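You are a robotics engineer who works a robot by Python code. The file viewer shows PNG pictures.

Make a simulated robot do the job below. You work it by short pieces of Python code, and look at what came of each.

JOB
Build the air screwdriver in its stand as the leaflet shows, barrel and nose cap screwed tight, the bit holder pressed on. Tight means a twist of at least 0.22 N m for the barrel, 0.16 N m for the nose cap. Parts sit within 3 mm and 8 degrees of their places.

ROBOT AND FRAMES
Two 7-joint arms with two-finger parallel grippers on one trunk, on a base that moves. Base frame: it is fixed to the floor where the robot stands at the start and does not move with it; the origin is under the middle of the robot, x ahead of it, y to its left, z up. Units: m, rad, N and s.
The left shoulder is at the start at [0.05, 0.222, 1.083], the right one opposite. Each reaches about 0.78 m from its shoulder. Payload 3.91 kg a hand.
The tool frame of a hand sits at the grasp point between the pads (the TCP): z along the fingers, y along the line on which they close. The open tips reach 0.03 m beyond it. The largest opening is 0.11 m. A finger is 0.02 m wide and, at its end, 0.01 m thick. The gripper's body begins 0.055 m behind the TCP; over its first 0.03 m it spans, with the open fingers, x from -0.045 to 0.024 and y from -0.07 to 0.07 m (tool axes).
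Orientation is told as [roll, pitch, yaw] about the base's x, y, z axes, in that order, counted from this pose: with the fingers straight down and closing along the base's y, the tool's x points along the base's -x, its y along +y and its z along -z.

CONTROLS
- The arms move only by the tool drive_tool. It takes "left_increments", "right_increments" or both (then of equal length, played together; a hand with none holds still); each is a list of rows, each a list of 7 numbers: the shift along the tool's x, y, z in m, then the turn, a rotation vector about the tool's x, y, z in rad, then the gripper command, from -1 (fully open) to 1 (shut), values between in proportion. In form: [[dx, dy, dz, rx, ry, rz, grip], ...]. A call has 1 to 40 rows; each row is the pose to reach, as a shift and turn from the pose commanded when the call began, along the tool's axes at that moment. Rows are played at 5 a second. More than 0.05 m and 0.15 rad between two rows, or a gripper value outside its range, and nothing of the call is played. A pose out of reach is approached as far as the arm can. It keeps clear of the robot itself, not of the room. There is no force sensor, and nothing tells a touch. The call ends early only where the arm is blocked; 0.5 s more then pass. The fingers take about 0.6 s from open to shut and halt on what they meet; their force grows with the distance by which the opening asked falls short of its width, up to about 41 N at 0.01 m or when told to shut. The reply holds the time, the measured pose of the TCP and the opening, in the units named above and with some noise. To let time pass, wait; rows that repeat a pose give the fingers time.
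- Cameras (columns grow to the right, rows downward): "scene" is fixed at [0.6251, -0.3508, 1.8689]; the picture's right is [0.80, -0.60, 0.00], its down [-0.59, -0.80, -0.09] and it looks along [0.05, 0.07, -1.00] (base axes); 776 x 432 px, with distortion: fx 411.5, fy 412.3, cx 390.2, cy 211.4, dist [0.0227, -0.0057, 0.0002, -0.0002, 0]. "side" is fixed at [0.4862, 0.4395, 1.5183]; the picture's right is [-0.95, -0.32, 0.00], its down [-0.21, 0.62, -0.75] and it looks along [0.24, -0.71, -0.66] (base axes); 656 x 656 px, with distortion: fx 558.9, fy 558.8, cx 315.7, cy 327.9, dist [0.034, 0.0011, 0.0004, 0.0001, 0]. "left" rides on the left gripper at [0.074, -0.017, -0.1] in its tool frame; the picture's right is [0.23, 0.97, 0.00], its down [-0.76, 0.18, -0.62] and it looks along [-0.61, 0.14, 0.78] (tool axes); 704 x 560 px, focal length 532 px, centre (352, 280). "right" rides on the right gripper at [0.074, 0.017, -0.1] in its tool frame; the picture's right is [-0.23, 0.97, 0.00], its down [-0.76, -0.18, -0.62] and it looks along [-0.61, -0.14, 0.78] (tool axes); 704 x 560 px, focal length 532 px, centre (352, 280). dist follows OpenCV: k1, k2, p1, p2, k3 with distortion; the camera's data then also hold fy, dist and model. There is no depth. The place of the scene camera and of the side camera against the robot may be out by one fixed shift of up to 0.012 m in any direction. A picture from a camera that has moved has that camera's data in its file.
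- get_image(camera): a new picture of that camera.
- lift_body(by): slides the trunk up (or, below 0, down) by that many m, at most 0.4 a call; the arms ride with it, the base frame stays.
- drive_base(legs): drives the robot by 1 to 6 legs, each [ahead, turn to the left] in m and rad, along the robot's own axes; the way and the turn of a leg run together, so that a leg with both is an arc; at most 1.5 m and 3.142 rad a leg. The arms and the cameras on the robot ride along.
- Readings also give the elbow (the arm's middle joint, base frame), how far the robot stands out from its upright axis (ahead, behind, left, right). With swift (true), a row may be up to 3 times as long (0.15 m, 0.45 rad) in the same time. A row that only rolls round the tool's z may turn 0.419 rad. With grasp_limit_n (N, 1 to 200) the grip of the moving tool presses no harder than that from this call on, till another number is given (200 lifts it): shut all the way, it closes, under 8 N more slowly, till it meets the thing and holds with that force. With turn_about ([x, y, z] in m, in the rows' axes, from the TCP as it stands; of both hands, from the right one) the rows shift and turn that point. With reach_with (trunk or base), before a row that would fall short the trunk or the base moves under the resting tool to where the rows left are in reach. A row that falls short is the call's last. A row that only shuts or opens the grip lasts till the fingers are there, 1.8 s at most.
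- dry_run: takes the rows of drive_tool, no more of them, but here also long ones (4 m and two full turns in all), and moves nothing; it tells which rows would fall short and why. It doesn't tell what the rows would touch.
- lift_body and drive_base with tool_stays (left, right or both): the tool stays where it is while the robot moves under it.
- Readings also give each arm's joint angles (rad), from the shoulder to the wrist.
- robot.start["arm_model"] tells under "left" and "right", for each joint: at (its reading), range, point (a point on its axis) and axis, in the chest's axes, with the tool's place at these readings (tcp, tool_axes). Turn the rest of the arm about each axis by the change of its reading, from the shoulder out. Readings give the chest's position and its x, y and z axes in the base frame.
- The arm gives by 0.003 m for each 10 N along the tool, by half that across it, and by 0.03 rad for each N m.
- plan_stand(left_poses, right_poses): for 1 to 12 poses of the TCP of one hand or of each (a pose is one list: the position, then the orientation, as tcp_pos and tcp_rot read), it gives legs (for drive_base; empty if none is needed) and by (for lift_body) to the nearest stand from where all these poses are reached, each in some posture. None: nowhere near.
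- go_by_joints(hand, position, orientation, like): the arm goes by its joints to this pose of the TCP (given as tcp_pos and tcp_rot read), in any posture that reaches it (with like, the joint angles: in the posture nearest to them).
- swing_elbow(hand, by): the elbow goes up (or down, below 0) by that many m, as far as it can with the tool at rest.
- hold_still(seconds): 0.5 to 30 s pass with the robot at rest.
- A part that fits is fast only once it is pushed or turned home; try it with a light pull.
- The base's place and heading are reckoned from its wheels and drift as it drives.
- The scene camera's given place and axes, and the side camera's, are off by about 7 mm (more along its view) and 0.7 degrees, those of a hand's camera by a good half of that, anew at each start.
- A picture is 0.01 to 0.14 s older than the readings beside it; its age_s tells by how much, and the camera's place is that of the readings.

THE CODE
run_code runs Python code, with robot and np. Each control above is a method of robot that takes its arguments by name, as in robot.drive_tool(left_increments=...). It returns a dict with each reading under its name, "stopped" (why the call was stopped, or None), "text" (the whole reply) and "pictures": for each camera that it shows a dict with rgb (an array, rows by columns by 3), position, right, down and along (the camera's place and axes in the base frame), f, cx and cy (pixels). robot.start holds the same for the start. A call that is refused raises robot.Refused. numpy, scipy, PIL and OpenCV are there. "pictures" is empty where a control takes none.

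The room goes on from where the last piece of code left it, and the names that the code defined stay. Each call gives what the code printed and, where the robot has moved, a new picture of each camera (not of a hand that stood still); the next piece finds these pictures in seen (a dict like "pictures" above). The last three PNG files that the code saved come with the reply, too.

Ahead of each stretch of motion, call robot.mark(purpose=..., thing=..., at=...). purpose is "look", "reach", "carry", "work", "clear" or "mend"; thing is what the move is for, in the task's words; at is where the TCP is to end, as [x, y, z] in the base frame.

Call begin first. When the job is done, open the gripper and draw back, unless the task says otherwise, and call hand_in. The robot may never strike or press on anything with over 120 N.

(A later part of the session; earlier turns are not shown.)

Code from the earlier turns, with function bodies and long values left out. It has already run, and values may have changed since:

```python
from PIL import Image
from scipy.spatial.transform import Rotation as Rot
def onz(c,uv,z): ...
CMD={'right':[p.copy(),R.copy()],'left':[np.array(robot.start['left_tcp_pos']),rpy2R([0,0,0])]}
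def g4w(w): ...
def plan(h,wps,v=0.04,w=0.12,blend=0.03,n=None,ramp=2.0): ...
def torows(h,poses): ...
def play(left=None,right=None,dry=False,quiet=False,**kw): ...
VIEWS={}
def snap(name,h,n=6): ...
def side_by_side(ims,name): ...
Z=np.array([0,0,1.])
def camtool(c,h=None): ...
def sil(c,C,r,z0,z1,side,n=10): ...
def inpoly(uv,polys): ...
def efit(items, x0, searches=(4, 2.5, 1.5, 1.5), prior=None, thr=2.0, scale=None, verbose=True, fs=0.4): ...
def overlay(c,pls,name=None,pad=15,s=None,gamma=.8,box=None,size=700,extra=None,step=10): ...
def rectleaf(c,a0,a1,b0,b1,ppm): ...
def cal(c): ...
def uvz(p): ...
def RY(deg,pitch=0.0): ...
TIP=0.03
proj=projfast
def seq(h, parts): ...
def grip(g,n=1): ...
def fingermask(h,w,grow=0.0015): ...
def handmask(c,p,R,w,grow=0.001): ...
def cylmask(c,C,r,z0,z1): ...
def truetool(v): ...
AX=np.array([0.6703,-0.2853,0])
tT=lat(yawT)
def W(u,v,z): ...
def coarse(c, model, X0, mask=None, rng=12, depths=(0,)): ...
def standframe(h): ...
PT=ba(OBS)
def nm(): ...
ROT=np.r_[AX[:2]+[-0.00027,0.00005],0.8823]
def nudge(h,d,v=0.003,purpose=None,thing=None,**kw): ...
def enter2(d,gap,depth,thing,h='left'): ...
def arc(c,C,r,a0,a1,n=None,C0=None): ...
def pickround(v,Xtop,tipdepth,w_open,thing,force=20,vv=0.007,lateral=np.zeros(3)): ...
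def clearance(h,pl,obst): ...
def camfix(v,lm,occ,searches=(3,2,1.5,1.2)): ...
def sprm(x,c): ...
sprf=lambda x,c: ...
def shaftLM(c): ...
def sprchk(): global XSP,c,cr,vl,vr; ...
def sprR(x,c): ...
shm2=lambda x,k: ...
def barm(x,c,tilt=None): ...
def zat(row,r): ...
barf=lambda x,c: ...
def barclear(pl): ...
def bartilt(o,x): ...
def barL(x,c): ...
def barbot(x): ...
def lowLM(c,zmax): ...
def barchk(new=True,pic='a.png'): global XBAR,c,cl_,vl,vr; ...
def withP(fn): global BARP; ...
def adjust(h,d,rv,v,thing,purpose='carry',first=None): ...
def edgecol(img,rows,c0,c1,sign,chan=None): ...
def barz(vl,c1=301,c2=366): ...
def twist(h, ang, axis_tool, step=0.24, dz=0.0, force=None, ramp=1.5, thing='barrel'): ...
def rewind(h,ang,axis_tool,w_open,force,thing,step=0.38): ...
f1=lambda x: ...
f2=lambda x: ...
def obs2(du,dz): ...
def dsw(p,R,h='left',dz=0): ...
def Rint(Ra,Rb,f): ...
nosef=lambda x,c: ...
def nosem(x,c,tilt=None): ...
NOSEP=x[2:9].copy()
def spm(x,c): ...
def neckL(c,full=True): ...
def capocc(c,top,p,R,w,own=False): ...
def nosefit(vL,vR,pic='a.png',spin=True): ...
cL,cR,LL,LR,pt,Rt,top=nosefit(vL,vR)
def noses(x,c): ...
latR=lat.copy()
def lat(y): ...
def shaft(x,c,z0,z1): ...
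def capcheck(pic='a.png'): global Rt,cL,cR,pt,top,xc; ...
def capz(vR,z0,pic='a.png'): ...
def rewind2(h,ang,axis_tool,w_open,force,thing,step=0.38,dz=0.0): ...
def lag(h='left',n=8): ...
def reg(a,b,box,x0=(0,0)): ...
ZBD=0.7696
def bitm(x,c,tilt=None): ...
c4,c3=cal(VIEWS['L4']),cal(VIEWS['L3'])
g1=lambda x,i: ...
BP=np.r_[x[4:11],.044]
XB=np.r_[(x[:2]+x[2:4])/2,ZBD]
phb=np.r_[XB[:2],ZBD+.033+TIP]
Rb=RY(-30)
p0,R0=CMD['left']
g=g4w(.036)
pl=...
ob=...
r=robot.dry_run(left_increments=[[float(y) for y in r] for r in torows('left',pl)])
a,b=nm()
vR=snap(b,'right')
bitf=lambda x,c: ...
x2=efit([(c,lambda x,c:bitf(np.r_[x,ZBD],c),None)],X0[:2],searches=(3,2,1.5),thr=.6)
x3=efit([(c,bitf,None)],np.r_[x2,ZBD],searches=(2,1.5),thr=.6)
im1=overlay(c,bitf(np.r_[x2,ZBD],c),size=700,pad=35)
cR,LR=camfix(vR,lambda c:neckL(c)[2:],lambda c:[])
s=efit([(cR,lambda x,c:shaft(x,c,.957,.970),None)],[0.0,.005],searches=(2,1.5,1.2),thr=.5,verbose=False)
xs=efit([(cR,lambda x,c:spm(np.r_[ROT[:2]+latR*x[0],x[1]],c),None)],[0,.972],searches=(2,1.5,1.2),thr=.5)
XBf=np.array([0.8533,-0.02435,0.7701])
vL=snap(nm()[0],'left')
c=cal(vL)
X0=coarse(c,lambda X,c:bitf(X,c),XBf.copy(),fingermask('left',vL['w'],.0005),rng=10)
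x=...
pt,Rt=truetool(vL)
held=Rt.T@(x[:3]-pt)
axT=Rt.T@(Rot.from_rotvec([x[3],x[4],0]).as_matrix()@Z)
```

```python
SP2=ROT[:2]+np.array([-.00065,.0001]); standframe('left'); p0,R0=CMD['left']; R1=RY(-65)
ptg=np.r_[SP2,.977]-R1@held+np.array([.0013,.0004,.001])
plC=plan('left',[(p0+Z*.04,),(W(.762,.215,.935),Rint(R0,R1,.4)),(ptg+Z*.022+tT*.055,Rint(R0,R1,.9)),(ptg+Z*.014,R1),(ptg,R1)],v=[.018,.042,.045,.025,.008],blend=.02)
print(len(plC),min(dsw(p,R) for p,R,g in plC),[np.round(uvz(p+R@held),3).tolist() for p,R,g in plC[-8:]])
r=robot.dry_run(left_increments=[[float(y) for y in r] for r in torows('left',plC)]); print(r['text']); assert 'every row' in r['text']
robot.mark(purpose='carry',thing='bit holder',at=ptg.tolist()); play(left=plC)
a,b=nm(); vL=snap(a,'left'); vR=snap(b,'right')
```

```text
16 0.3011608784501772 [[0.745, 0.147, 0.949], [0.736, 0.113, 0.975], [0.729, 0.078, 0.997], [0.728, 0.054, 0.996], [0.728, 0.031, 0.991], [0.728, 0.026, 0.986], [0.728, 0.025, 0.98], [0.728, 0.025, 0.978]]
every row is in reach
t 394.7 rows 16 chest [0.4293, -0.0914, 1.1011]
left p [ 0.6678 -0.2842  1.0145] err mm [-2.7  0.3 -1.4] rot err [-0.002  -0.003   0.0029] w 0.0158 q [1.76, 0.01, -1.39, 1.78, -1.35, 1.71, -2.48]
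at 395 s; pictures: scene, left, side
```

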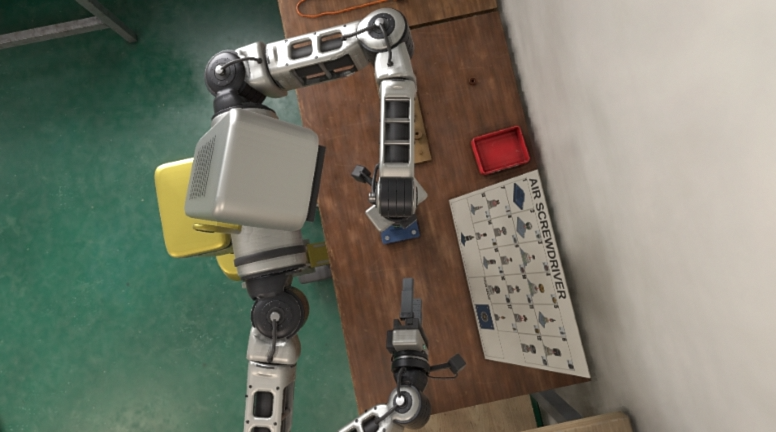

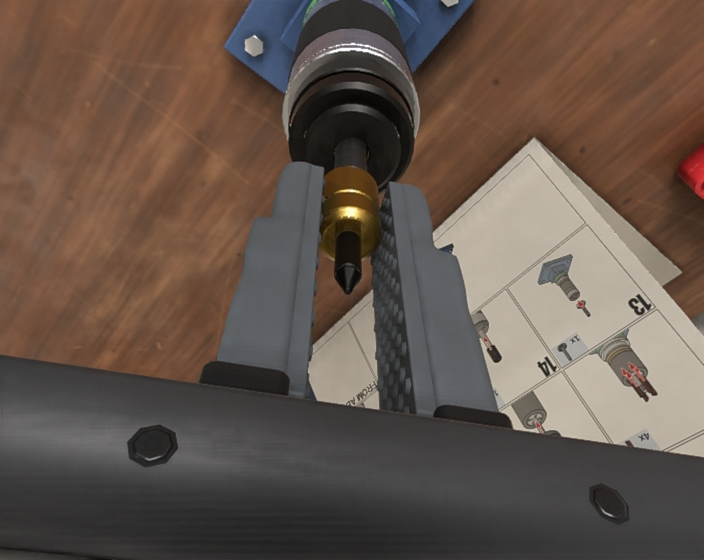

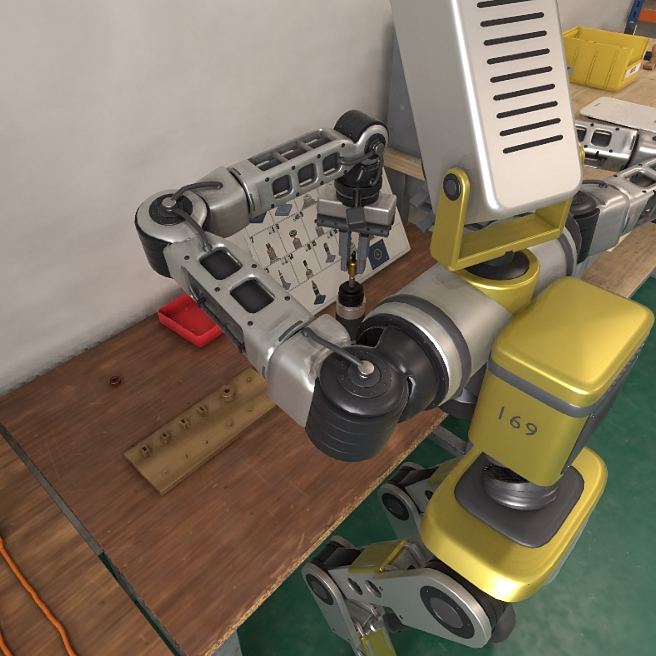

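```python
CT=np.r_[ROT[:2],.9519]
def capL(c):
    rh,rt,r1,h1,r2,h2,H=NOSEP
    return [arc(c,CT,rt,-130,130,n=36),arc(c,CT-Z*h1,r1,-60,60,n=24),arc(c,CT-Z*h2,r2,-70,70,n=24)]+neckL(c)[2:]
def bitcheck(pic='a.png',z0=None):
    global cL,cR,pt,Rt,xbit
    pt,Rt=camtool(vL); ft=pt+Rt@held
    cL,LL=camfix(vL,capL,lambda c:[cylmask(c,ft,.0095,ft[2]-.001,ft[2]+.045),cylmask(c,CT,.006,.952,.972)]); nL=[int(o[2].sum()) for o in efit.obs]
    pt,Rt=truetool(vL); ft=pt+Rt@held
    cR,LR=camfix(vR,capL,lambda c:[cylmask(c,ft,.0095,ft[2]-.001,ft[2]+.045),cylmask(c,CT,.006,.952,.972)]+handmask(c,pt,Rt,vL['w'],.001)); nR=[int(o[2].sum()) for o in efit.obs]
    hm=handmask(cR,pt,Rt,vL['w'],.0003); keep=[hm[i] for i,sg in enumerate([-1,-1,1,1]) if (Rt[:,1]*sg)@(cR['position']-pt)>0]
    print('n',nL,nR,'true-cmd',((pt-vL['cmd'][0])*1000).round(2),'pred foot-ROT',((ft[:2]-ROT[:2])*1000).round(2),ft[2].round(4))
    xbit=efit([(cL,bitf,fingermask('left',vL['w'],.0003)),(cR,bitf,keep)],np.r_[ft,0,0],searches=(3,2,1.5,1.2),thr=.5,prior=lambda x:x[3:5]/.02*.4)
    print('foot-ROT',((xbit[:2]-ROT[:2])*1000).round(2),'z',xbit[2].round(4),'tilt',xbit[3:].round(4),'in tool',(Rt.T@(xbit[:3]-pt)*1000).round(2))
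    side_by_side([overlay(cL,LL[:3]+bitf(xbit,cL),gamma=.6,size=750),overlay(cR,LR[:3]+bitf(xbit,cR),gamma=.6,size=1000)],pic)
bitcheck()
sp=efit([(cL,lambda x,c:[sil(c,np.r_[x,0],.005,.954,.962,s,12) for s in(1,-1)]+[arc(c,np.r_[x,.9515],.005,-50,50,n=10)][:0],None),(cR,lambda x,c:[sil(c,np.r_[x,0],.005,.956,.969,s,12) for s in(1,-1)],None)],SP2,searches=(2,1.5,1.2),thr=.4,prior=lambda x:(x-SP2)/.0005*.4); print((sp-ROT[:2])*1000)
```

```text
n [26, 23, 173] [20, 58, 202] true-cmd [-1.92 -0.31 -1.18] pred foot-ROT [-1.07  0.09] 0.9768
n [74, 89] of [120, 120] med 0.3 x [0.6688, -0.2845, 0.9779, -0.0077, -0.0095] sd mm [0.05, 0.05, 0.04, 2.16, 1.97]
foot-ROT [-1.26  0.71] z 0.9779 tilt [-0.0077 -0.0095] in tool [ 0.34  0.   36.78]
n [22, 24] of [24, 24] med 0.23 x [0.6695, -0.2848] sd mm [0.03, 0.12]
[-0.53647083  0.41406334]
at 395 s; pictures: a.png
```

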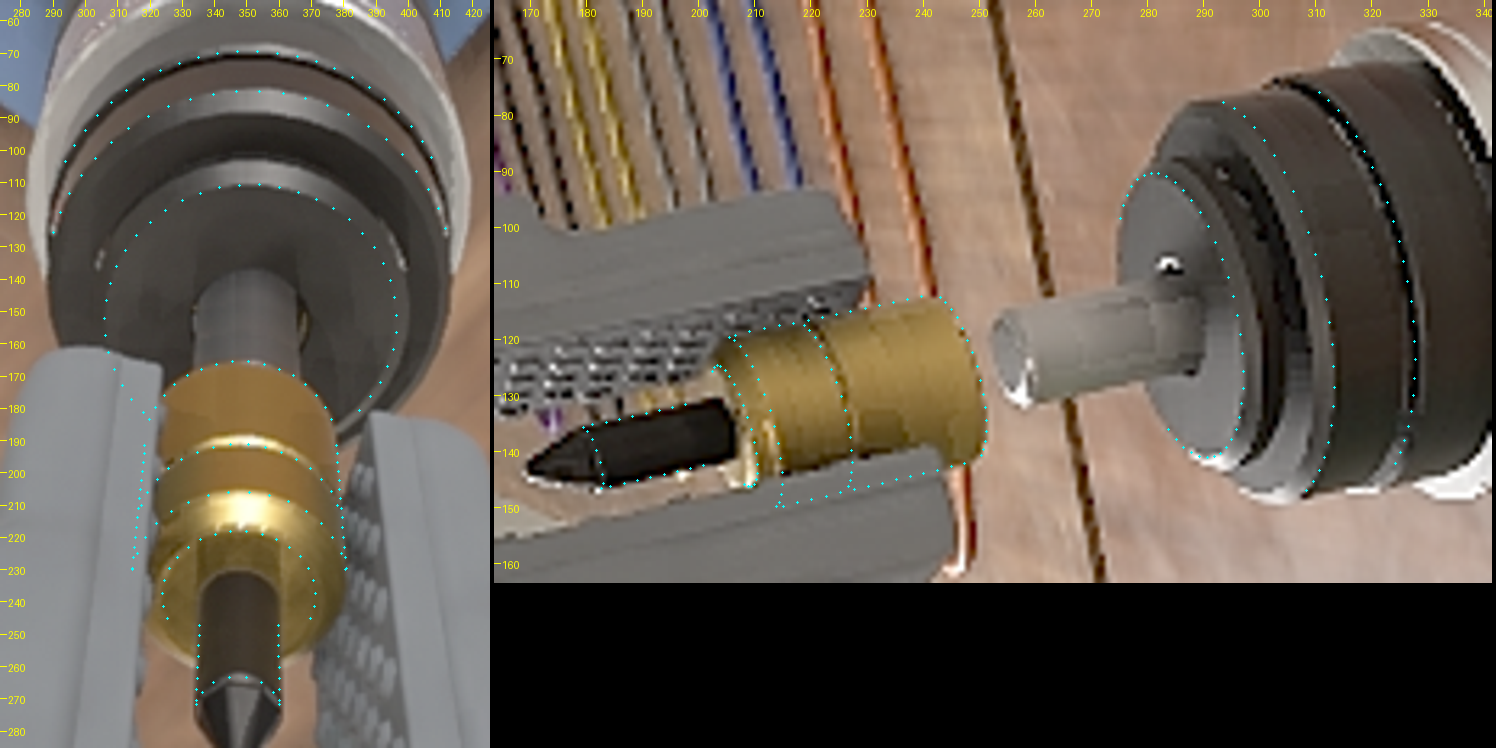

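```python
held=np.array([.00034,0,.0368])
enter2([.0006,-.0001],.006,.005,'bit holder')
a,b=nm(); vL=snap(a,'left'); vR=snap(b,'right'); bitcheck()
```

```text
t 396.8 rows 8 chest [0.4292, -0.0914, 1.1012]
left p [ 0.668  -0.2841  1.0046] err mm [-3.1  0.5 -0.3] rot err [-0.002  -0.003   0.0029] w 0.0158 q [1.75, 0.02, -1.4, 1.79, -1.36, 1.7, -2.48]
n [27, 25, 176] [19, 58, 202] true-cmd [-1.72 -0.24  0.26] pred foot-ROT [-0.48  0.66] 0.9683
n [74, 89] of [120, 120] med 0.35 x [0.6696, -0.2847, 0.9682, -0.0072, -0.0081] sd mm [0.05, 0.05, 0.05, 2.02, 2.09]
foot-ROT [-0.45  0.58] z 0.9682 tilt [-0.0072 -0.0081] in tool [2.600e-01 3.000e-02 3.698e+01]
at 397 s; pictures: scene, left, side, a.png
```

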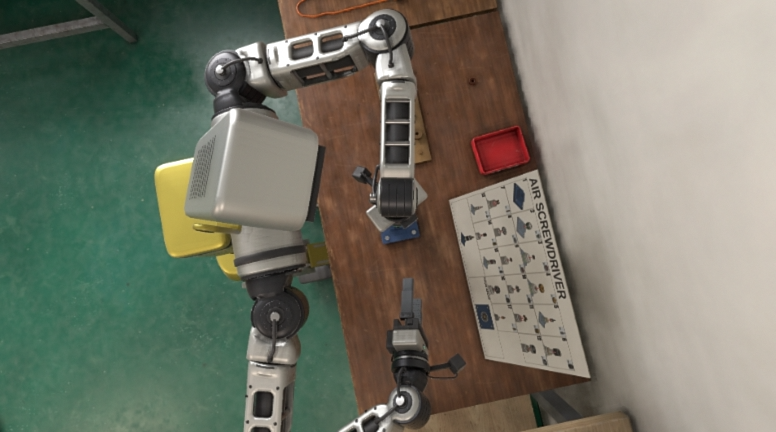

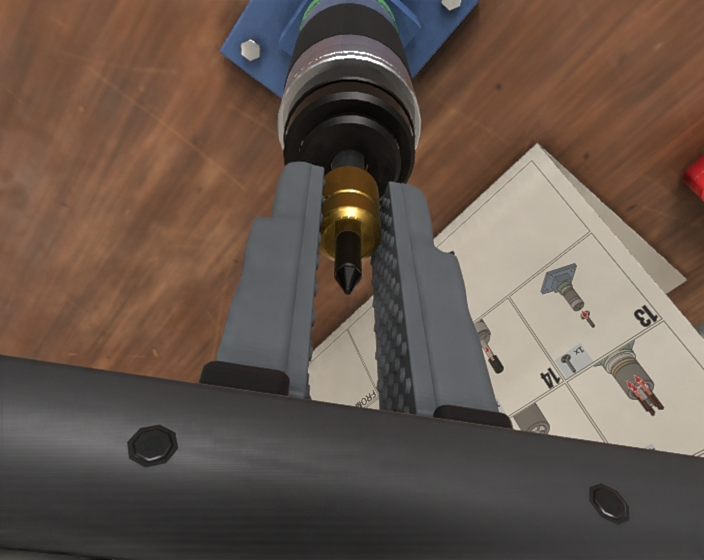

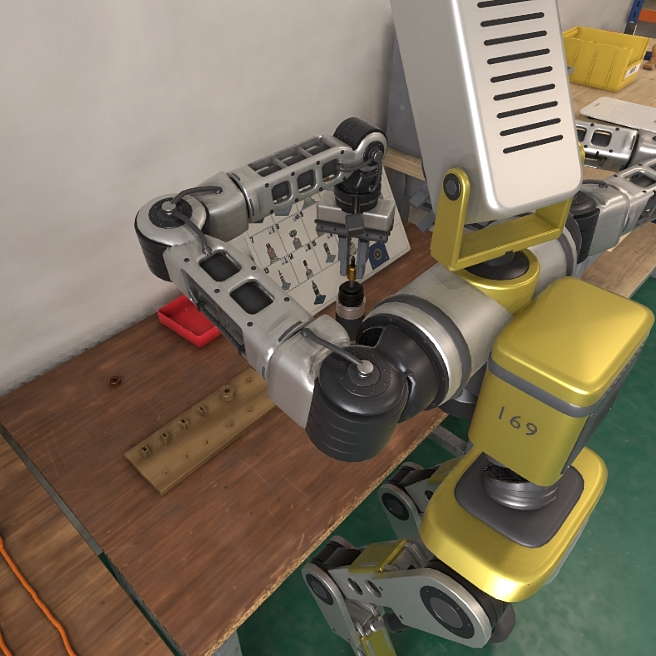

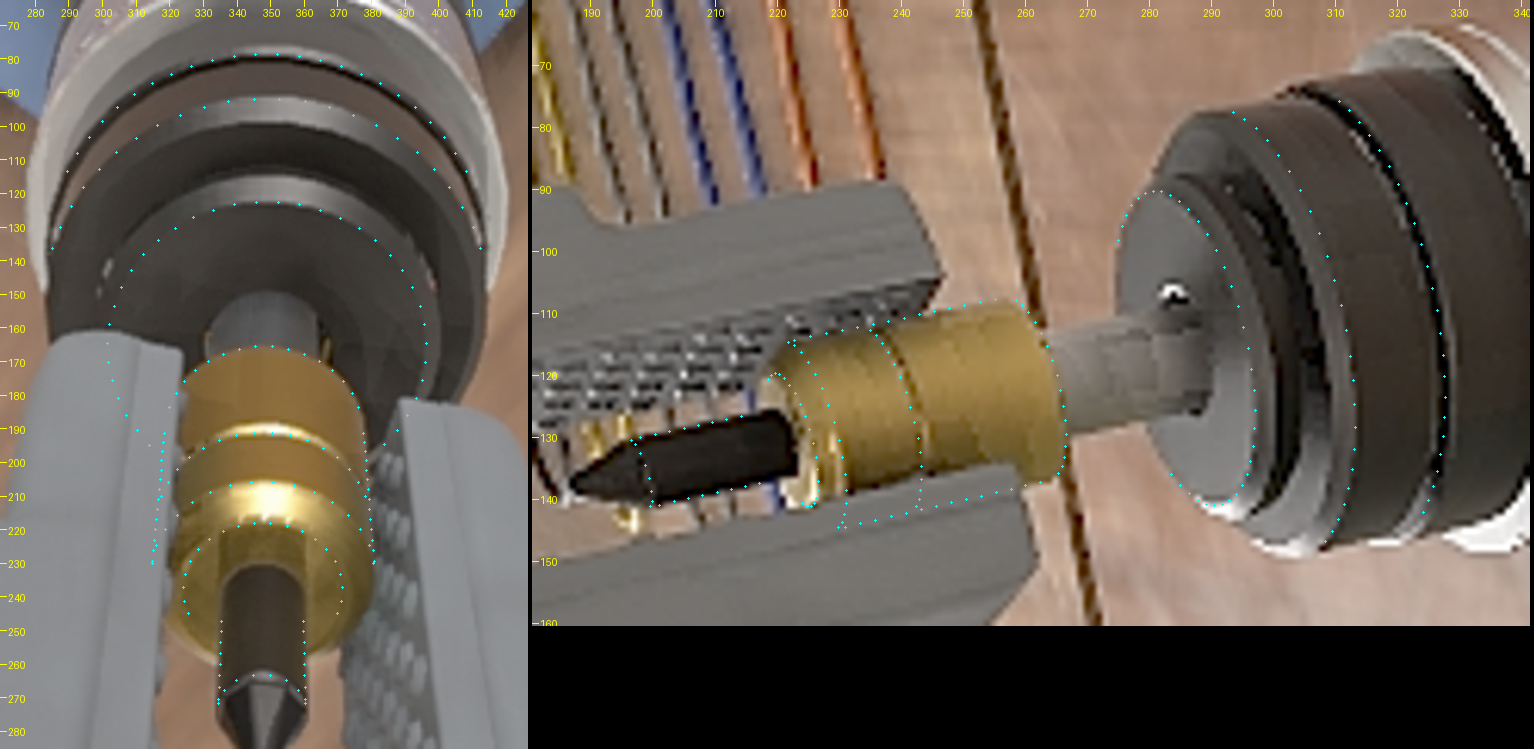

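```python
nudge('left',[.0002,-.0002,-.014],v=.0028,purpose='work',thing='bit holder')
a,b=nm(); vL=snap(a,'left'); vR=snap(b,'right'); bitcheck()
```

```text
t 398.3 rows 7 chest [0.4289, -0.0912, 1.1012]
left p [ 0.6688 -0.2842  0.9957] err mm [-2.5  0.6  4.8] rot err [-0.004  -0.003   0.0029] w 0.0158 q [1.73, 0.02, -1.42, 1.8, -1.39, 1.68, -2.47]
n [29, 27, 174] [19, 60, 200] true-cmd [-1.78 -0.06  3.62] pred foot-ROT [-0.29  0.57] 0.9577
n [74, 90] of [120, 120] med 0.32 x [0.6698, -0.2846, 0.9578, -0.0069, -0.01] sd mm [0.05, 0.05, 0.04, 2.19, 1.99]
foot-ROT [-0.25  0.69] z 0.9578 tilt [-0.0069 -0.01  ] in tool [ 0.46  0.04 36.74]
at 398 s; pictures: scene, left, side, a.png
```

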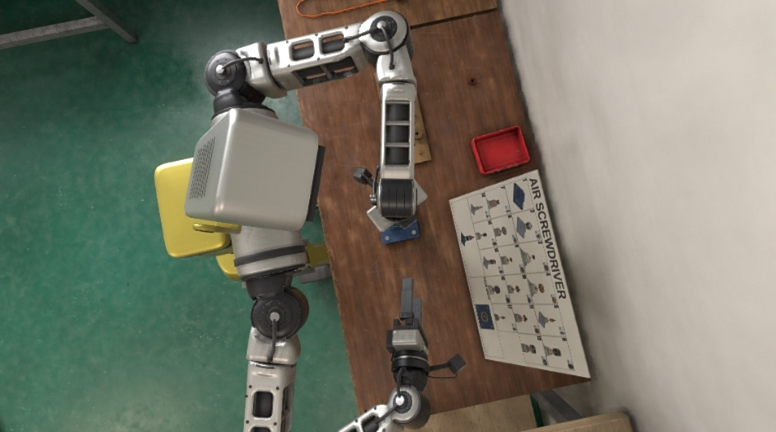

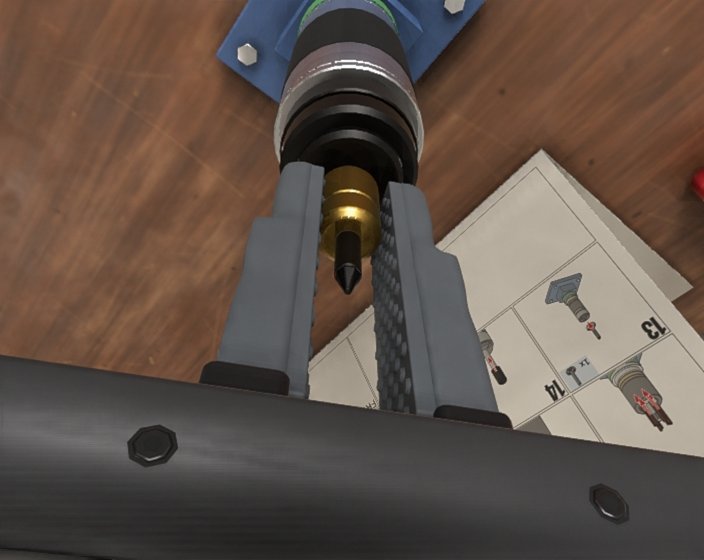

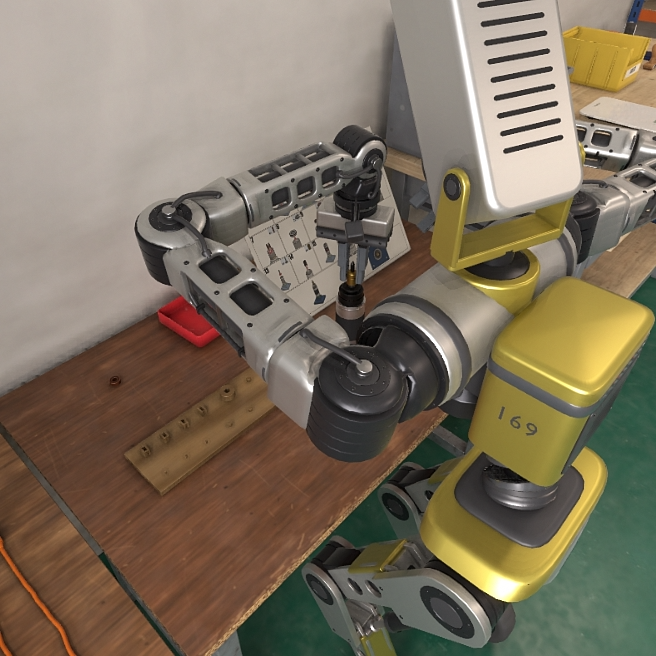

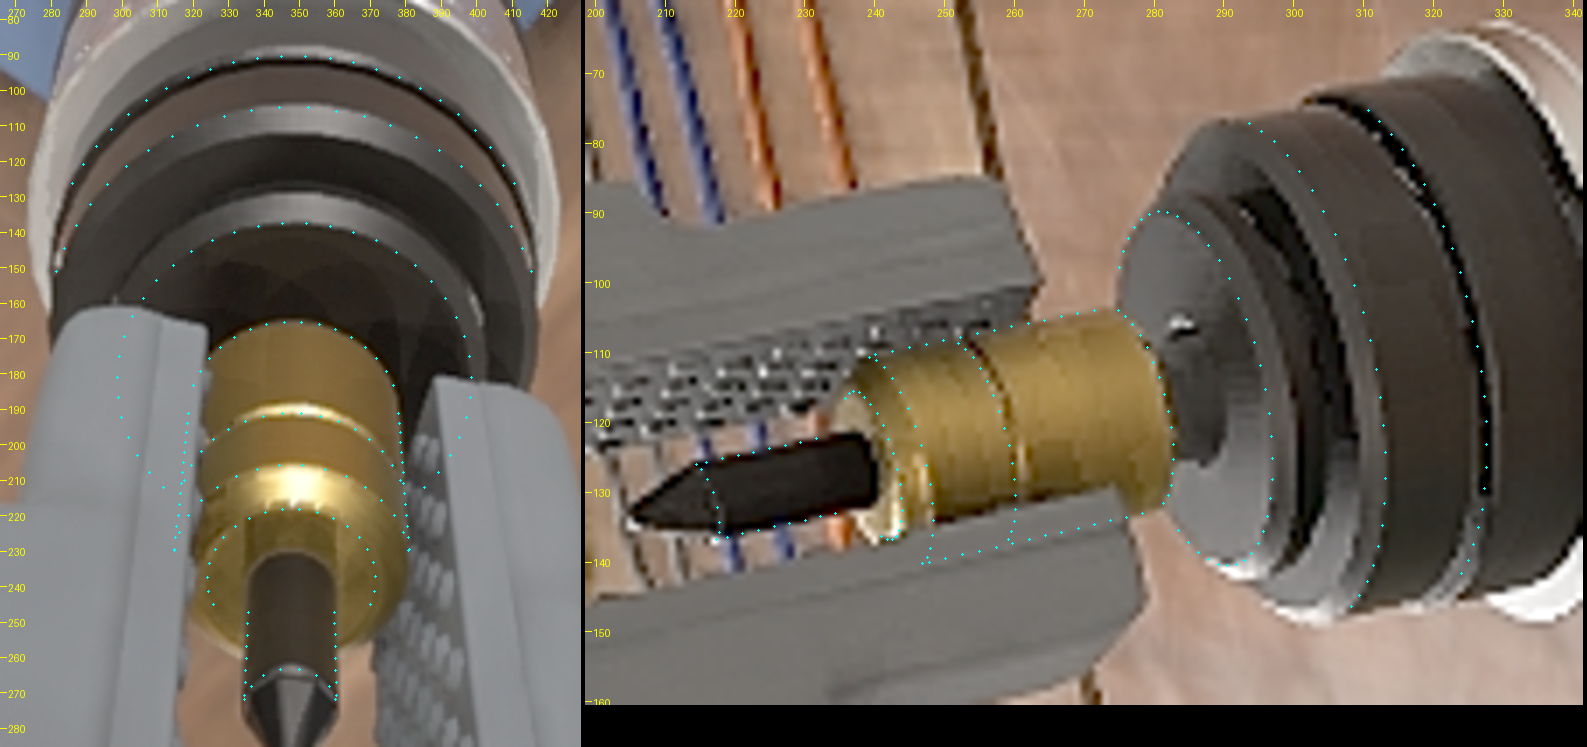

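```python
nudge('left',[0,0,-.005],v=.002,purpose='work',thing='bit holder')
a,b=nm(); vL=snap(a,'left'); vR=snap(b,'right'); bitcheck()
```

```text
t 399.2 rows 4 chest [0.4296, -0.0915, 1.1005]
left p [ 0.6682 -0.2849  0.9957] err mm [-3.1 -0.1  9.8] rot err [-0.004  -0.005   0.0049] w 0.0158 q [1.73, 0.02, -1.42, 1.8, -1.39, 1.68, -2.48]
n [29, 25, 172] [18, 55, 202] true-cmd [-1.75 -0.45  8.4 ] pred foot-ROT [-0.25  0.04] 0.9575
n [74, 89] of [120, 120] med 0.32 x [0.6698, -0.2851, 0.9576, -0.0126, -0.0103] sd mm [0.05, 0.05, 0.04, 2.06, 2.01]
foot-ROT [-0.2   0.11] z 0.9576 tilt [-0.0126 -0.0103] in tool [ 0.41  0.05 36.71]
at 399 s; pictures: scene, side, a.png
```

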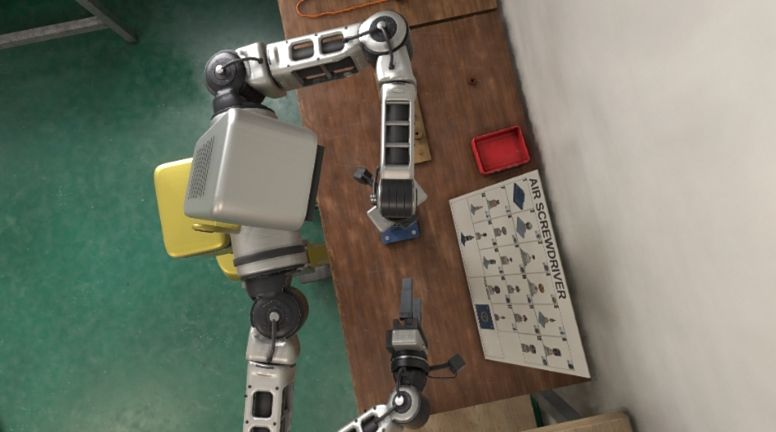

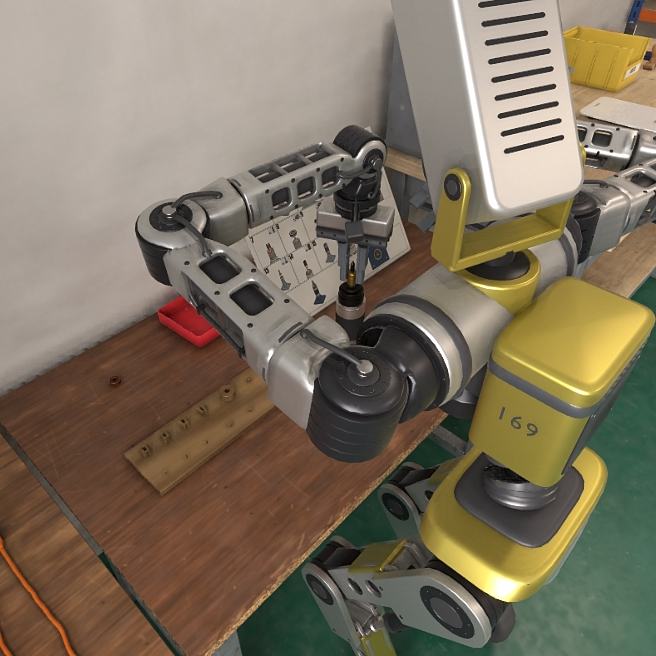

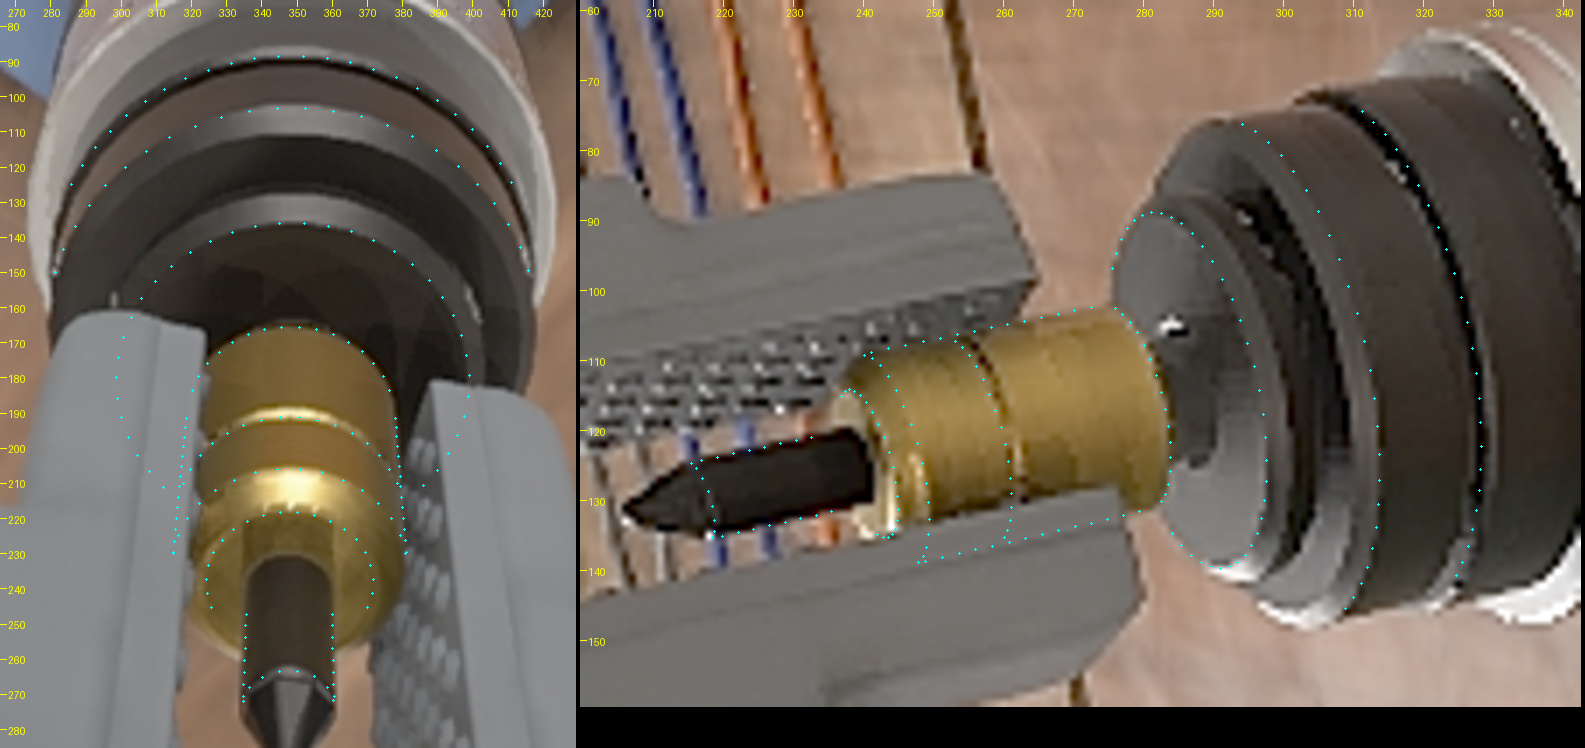

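```python
tl,tr,bl=PT['leaf_tl'],PT['leaf_tr'],PT['leaf_bl']; ex=(tr-tl)/np.linalg.norm(tr-tl); ey=bl-tl; ey-=ex*(ey@ex); ey/=np.linalg.norm(ey); nl=np.cross(ex,ey)
pts3=np.array([tl+ex*.107+ey*y for y in(.233,.255,.285)]); cand=[]
for k,w in VIEWS.items():
    if 'rgb' not in w or w.get('hand') not in('left','right'): continue
    cc=cal(w); dd=(pts3-cc['position'])@cc['along']
    if dd.min()<.05: continue
    u=proj(cc,pts3)
    if (u[:,0]<10).any() or (u[:,0]>694).any() or (u[:,1]<10).any(): continue
    if inpoly(u,fingermask(w['hand'],w.get('w',.11))).any() or (u[:,1]>400).any(): continue
    cand.append((np.linalg.norm(u[0]-u[2]).round(1),k))
cand.sort(reverse=True); print(cand[:12])
side_by_side([Image.fromarray(rectleaf(cal(VIEWS[k]),88,128,228,298,11)) for _,k in cand[:3]]+[Image.fromarray(rectleaf(cal(VIEWS['R2']),88,128,228,298,11))],'a.png')
```

```text
[(np.float64(106.3), 'L13'), (np.float64(103.3), 'L12'), (np.float64(100.7), 'L14'), (np.float64(97.0), 'L79'), (np.float64(95.7), 'L50'), (np.float64(93.9), 'L78'), (np.float64(92.8), 'L49'), (np.float64(92.6), 'L48'), (np.float64(91.7), 'L77'), (np.float64(91.1), 'L76'), (np.float64(90.5), 'L51'), (np.float64(88.8), 'L31')]
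at 399 s; pictures: a.png
```

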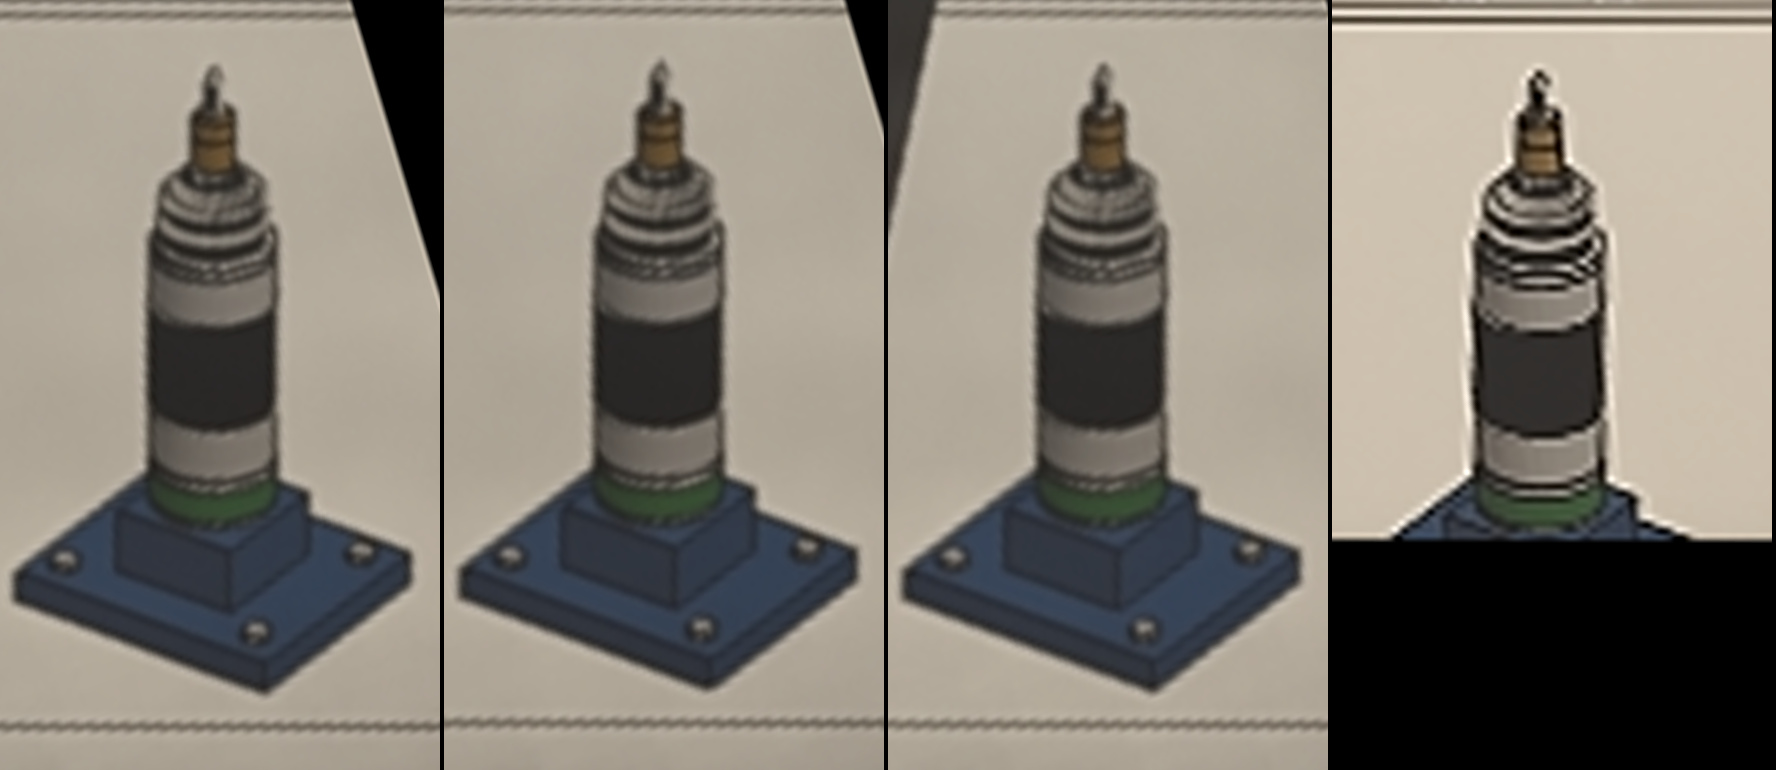

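```python
nudge('left',[0,0,.0114],v=.003,purpose='work',thing='bit holder')
a,b=nm(); vL=snap(a,'left'); vR=snap(b,'right'); bitcheck()
```

```text
t 400.5 rows 5 chest [0.4294, -0.0921, 1.1005]
left p [ 0.6691 -0.2846  0.997 ] err mm [-2.2  0.2 -0.3] rot err [ 0.001  -0.004   0.0039] w 0.0158 q [1.73, 0.02, -1.42, 1.8, -1.38, 1.68, -2.48]
n [29, 27, 175] [19, 59, 200] true-cmd [-1.79 -0.39 -0.9 ] pred foot-ROT [-0.32  0.32] 0.9596
n [73, 89] of [120, 120] med 0.33 x [0.6698, -0.2849, 0.9596, -0.0073, -0.0111] sd mm [0.05, 0.05, 0.04, 2.16, 2.07]
foot-ROT [-0.23  0.34] z 0.9596 tilt [-0.0073 -0.0111] in tool [ 0.35  0.09 36.8 ]
at 401 s; pictures: scene, side, a.png
```

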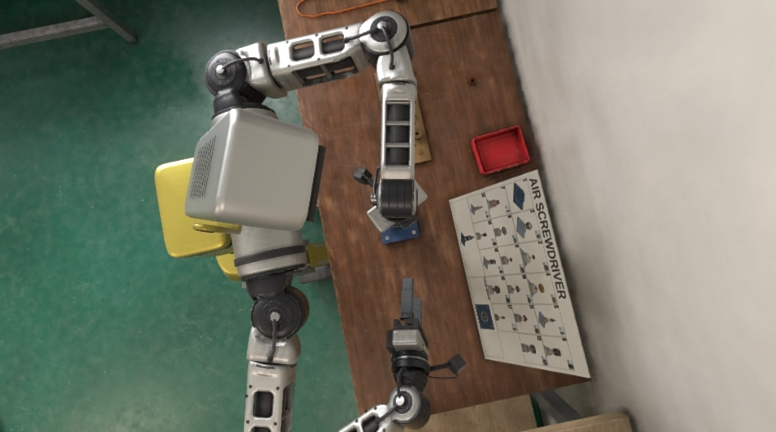

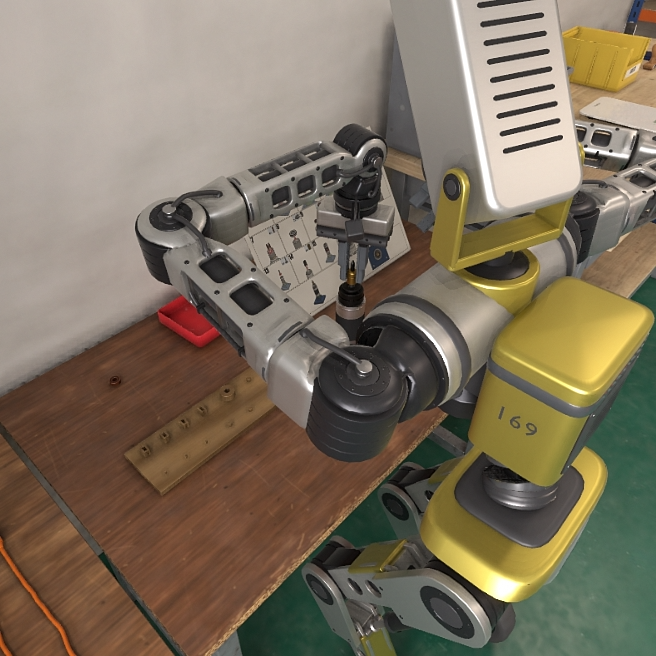

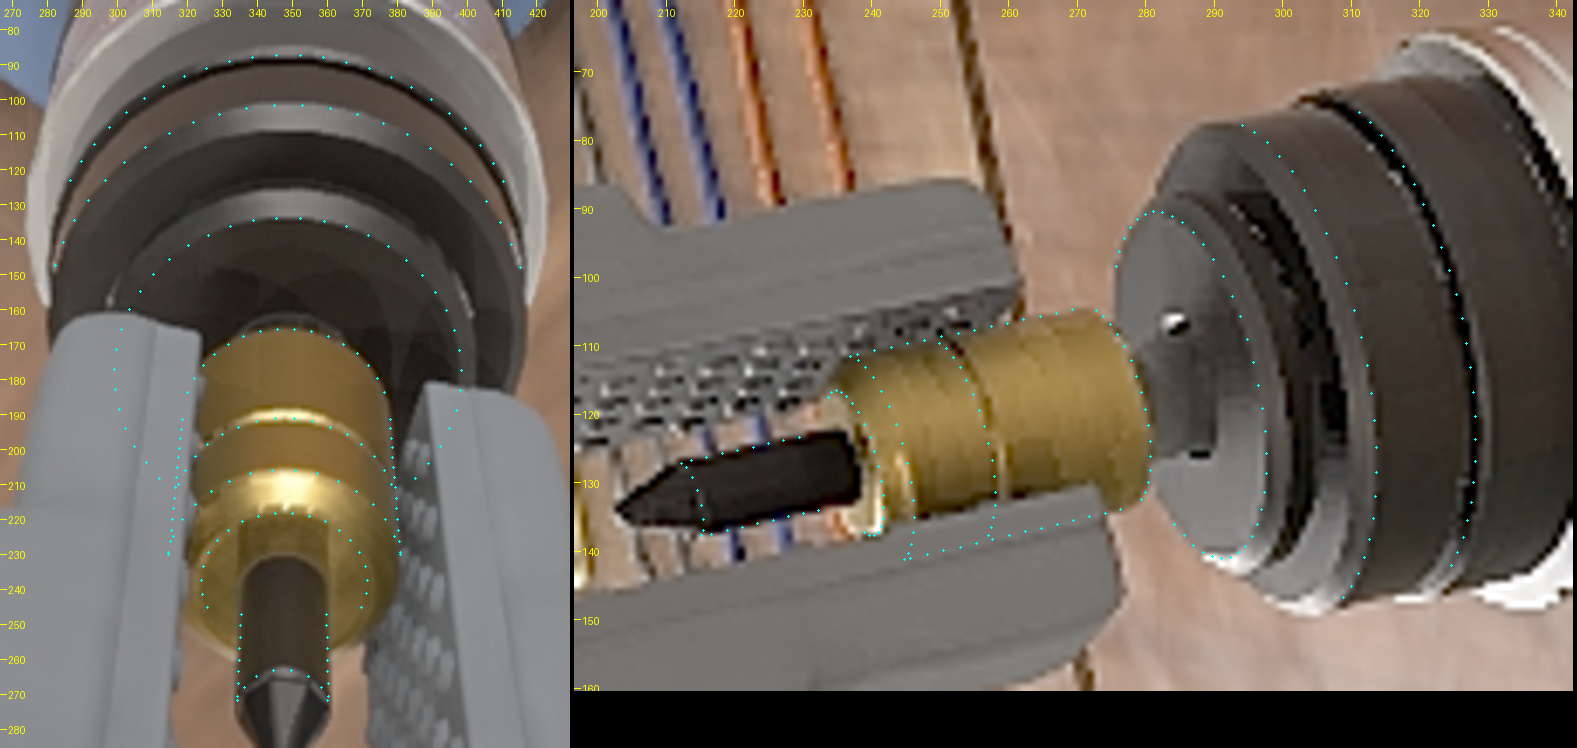

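```python
nudge('left',[0,0,.0025],v=.0015,purpose='work',thing='bit holder')
a,b=nm(); vL=snap(a,'left'); vR=snap(b,'right'); bitcheck()
```

```text
t 401.2 rows 3 chest [0.4295, -0.0923, 1.1005]
left p [ 0.67   -0.2834  0.9973] err mm [-1.3  1.4 -2.5] rot err [ 0.001  -0.002   0.0039] w 0.0158 q [1.73, 0.02, -1.42, 1.8, -1.38, 1.68, -2.48]
n [28, 27, 172] [19, 58, 202] true-cmd [-1.67 -0.28 -3.11] pred foot-ROT [-0.18  0.53] 0.9599
n [74, 90] of [120, 120] med 0.28 x [0.6699, -0.2848, 0.9597, -0.0023, -0.0106] sd mm [0.05, 0.05, 0.04, 2.04, 2.05]
foot-ROT [-0.09  0.48] z 0.9597 tilt [-0.0023 -0.0106] in tool [ 0.29  0.09 37.  ]
at 401 s; pictures: scene, side, a.png
```

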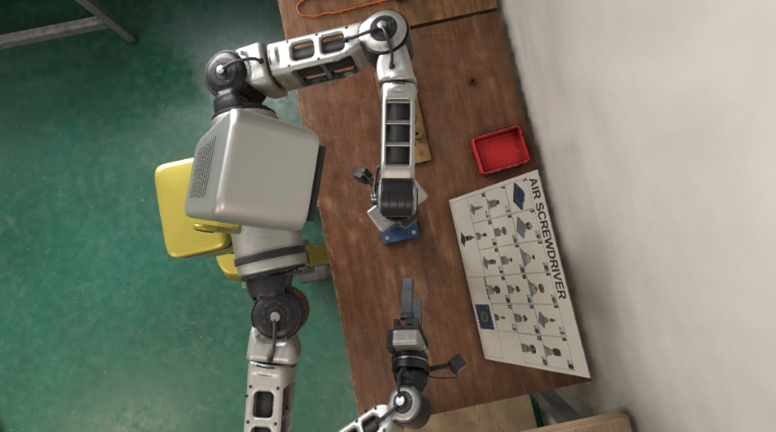

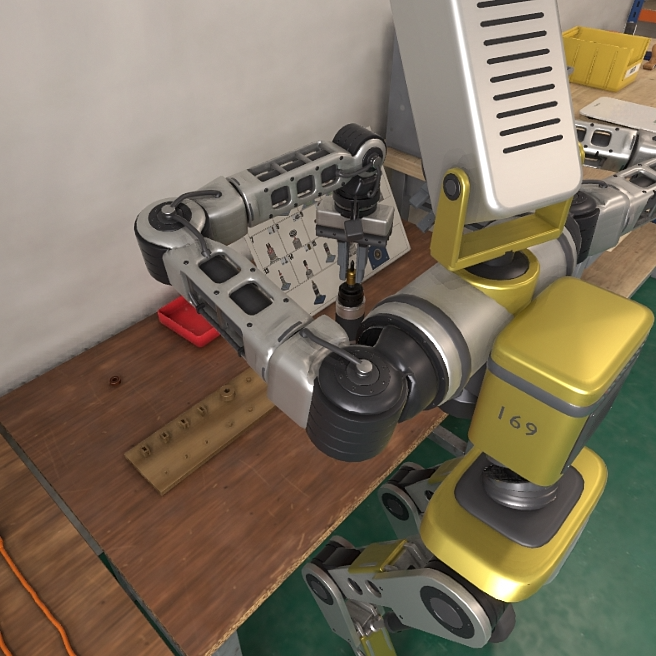

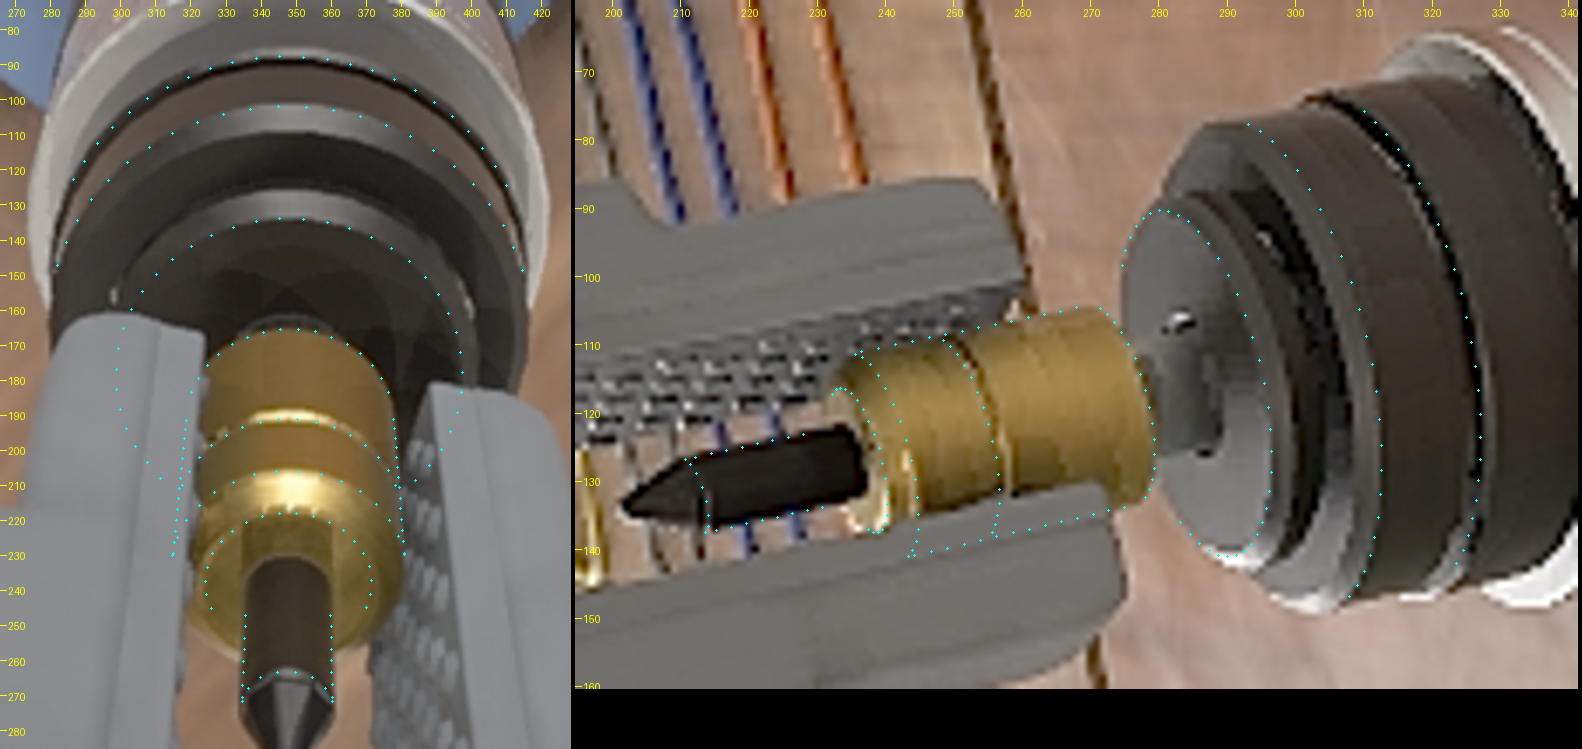

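```python
nudge('left',[0,0,-.0078],v=.0025,purpose='work',thing='bit holder')
a,b=nm(); vL=snap(a,'left'); vR=snap(b,'right'); bitcheck()
ref=VIEWS['R172']['rgb']
for k in [k for k in VIEWS if k[0]=='R'][-8:]:
    im=VIEWS[k]['rgb']; print(k,'barrel',reg(ref,im,(352,52,392,146)).round(2),'stand',reg(ref,im,(500,5,592,130)).round(2))
```

```text
t 402.3 rows 5 chest [0.4291, -0.0919, 1.1008]
left p [ 0.6675 -0.2848  0.9961] err mm [-3.8 -0.   4.1] rot err [-0.003  -0.003   0.0039] w 0.0158 q [1.73, 0.02, -1.42, 1.8, -1.39, 1.68, -2.48]
n [29, 25, 174] [18, 59, 201] true-cmd [-1.79 -0.63  2.72] pred foot-ROT [-0.32  0.  ] 0.9579
n [76, 89] of [120, 120] med 0.29 x [0.6698, -0.2852, 0.9578, -0.0085, -0.0098] sd mm [0.05, 0.05, 0.04, 2.1, 2.09]
foot-ROT [-0.26  0.01] z 0.9578 tilt [-0.0085 -0.0098] in tool [ 0.34  0.06 36.85]
R172 barrel [0. 0.] stand [0. 0.]
R174 barrel [-0.03  0.06] stand [0.   0.05]
R175 barrel [-0.03  0.05] stand [ 0.02 -0.  ]
R176 barrel [-0.01 -0.39] stand [ 0.06 -0.26]
R177 barrel [ 0.59 -1.27] stand [ 0.44 -0.69]
R178 barrel [0.4  0.08] stand [0.3  0.11]
R179 barrel [-0.58  0.07] stand [0.03 0.16]
R180 barrel [ 0.27 -0.38] stand [ 0.22 -0.2 ]
at 402 s; pictures: scene, side, a.png
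```

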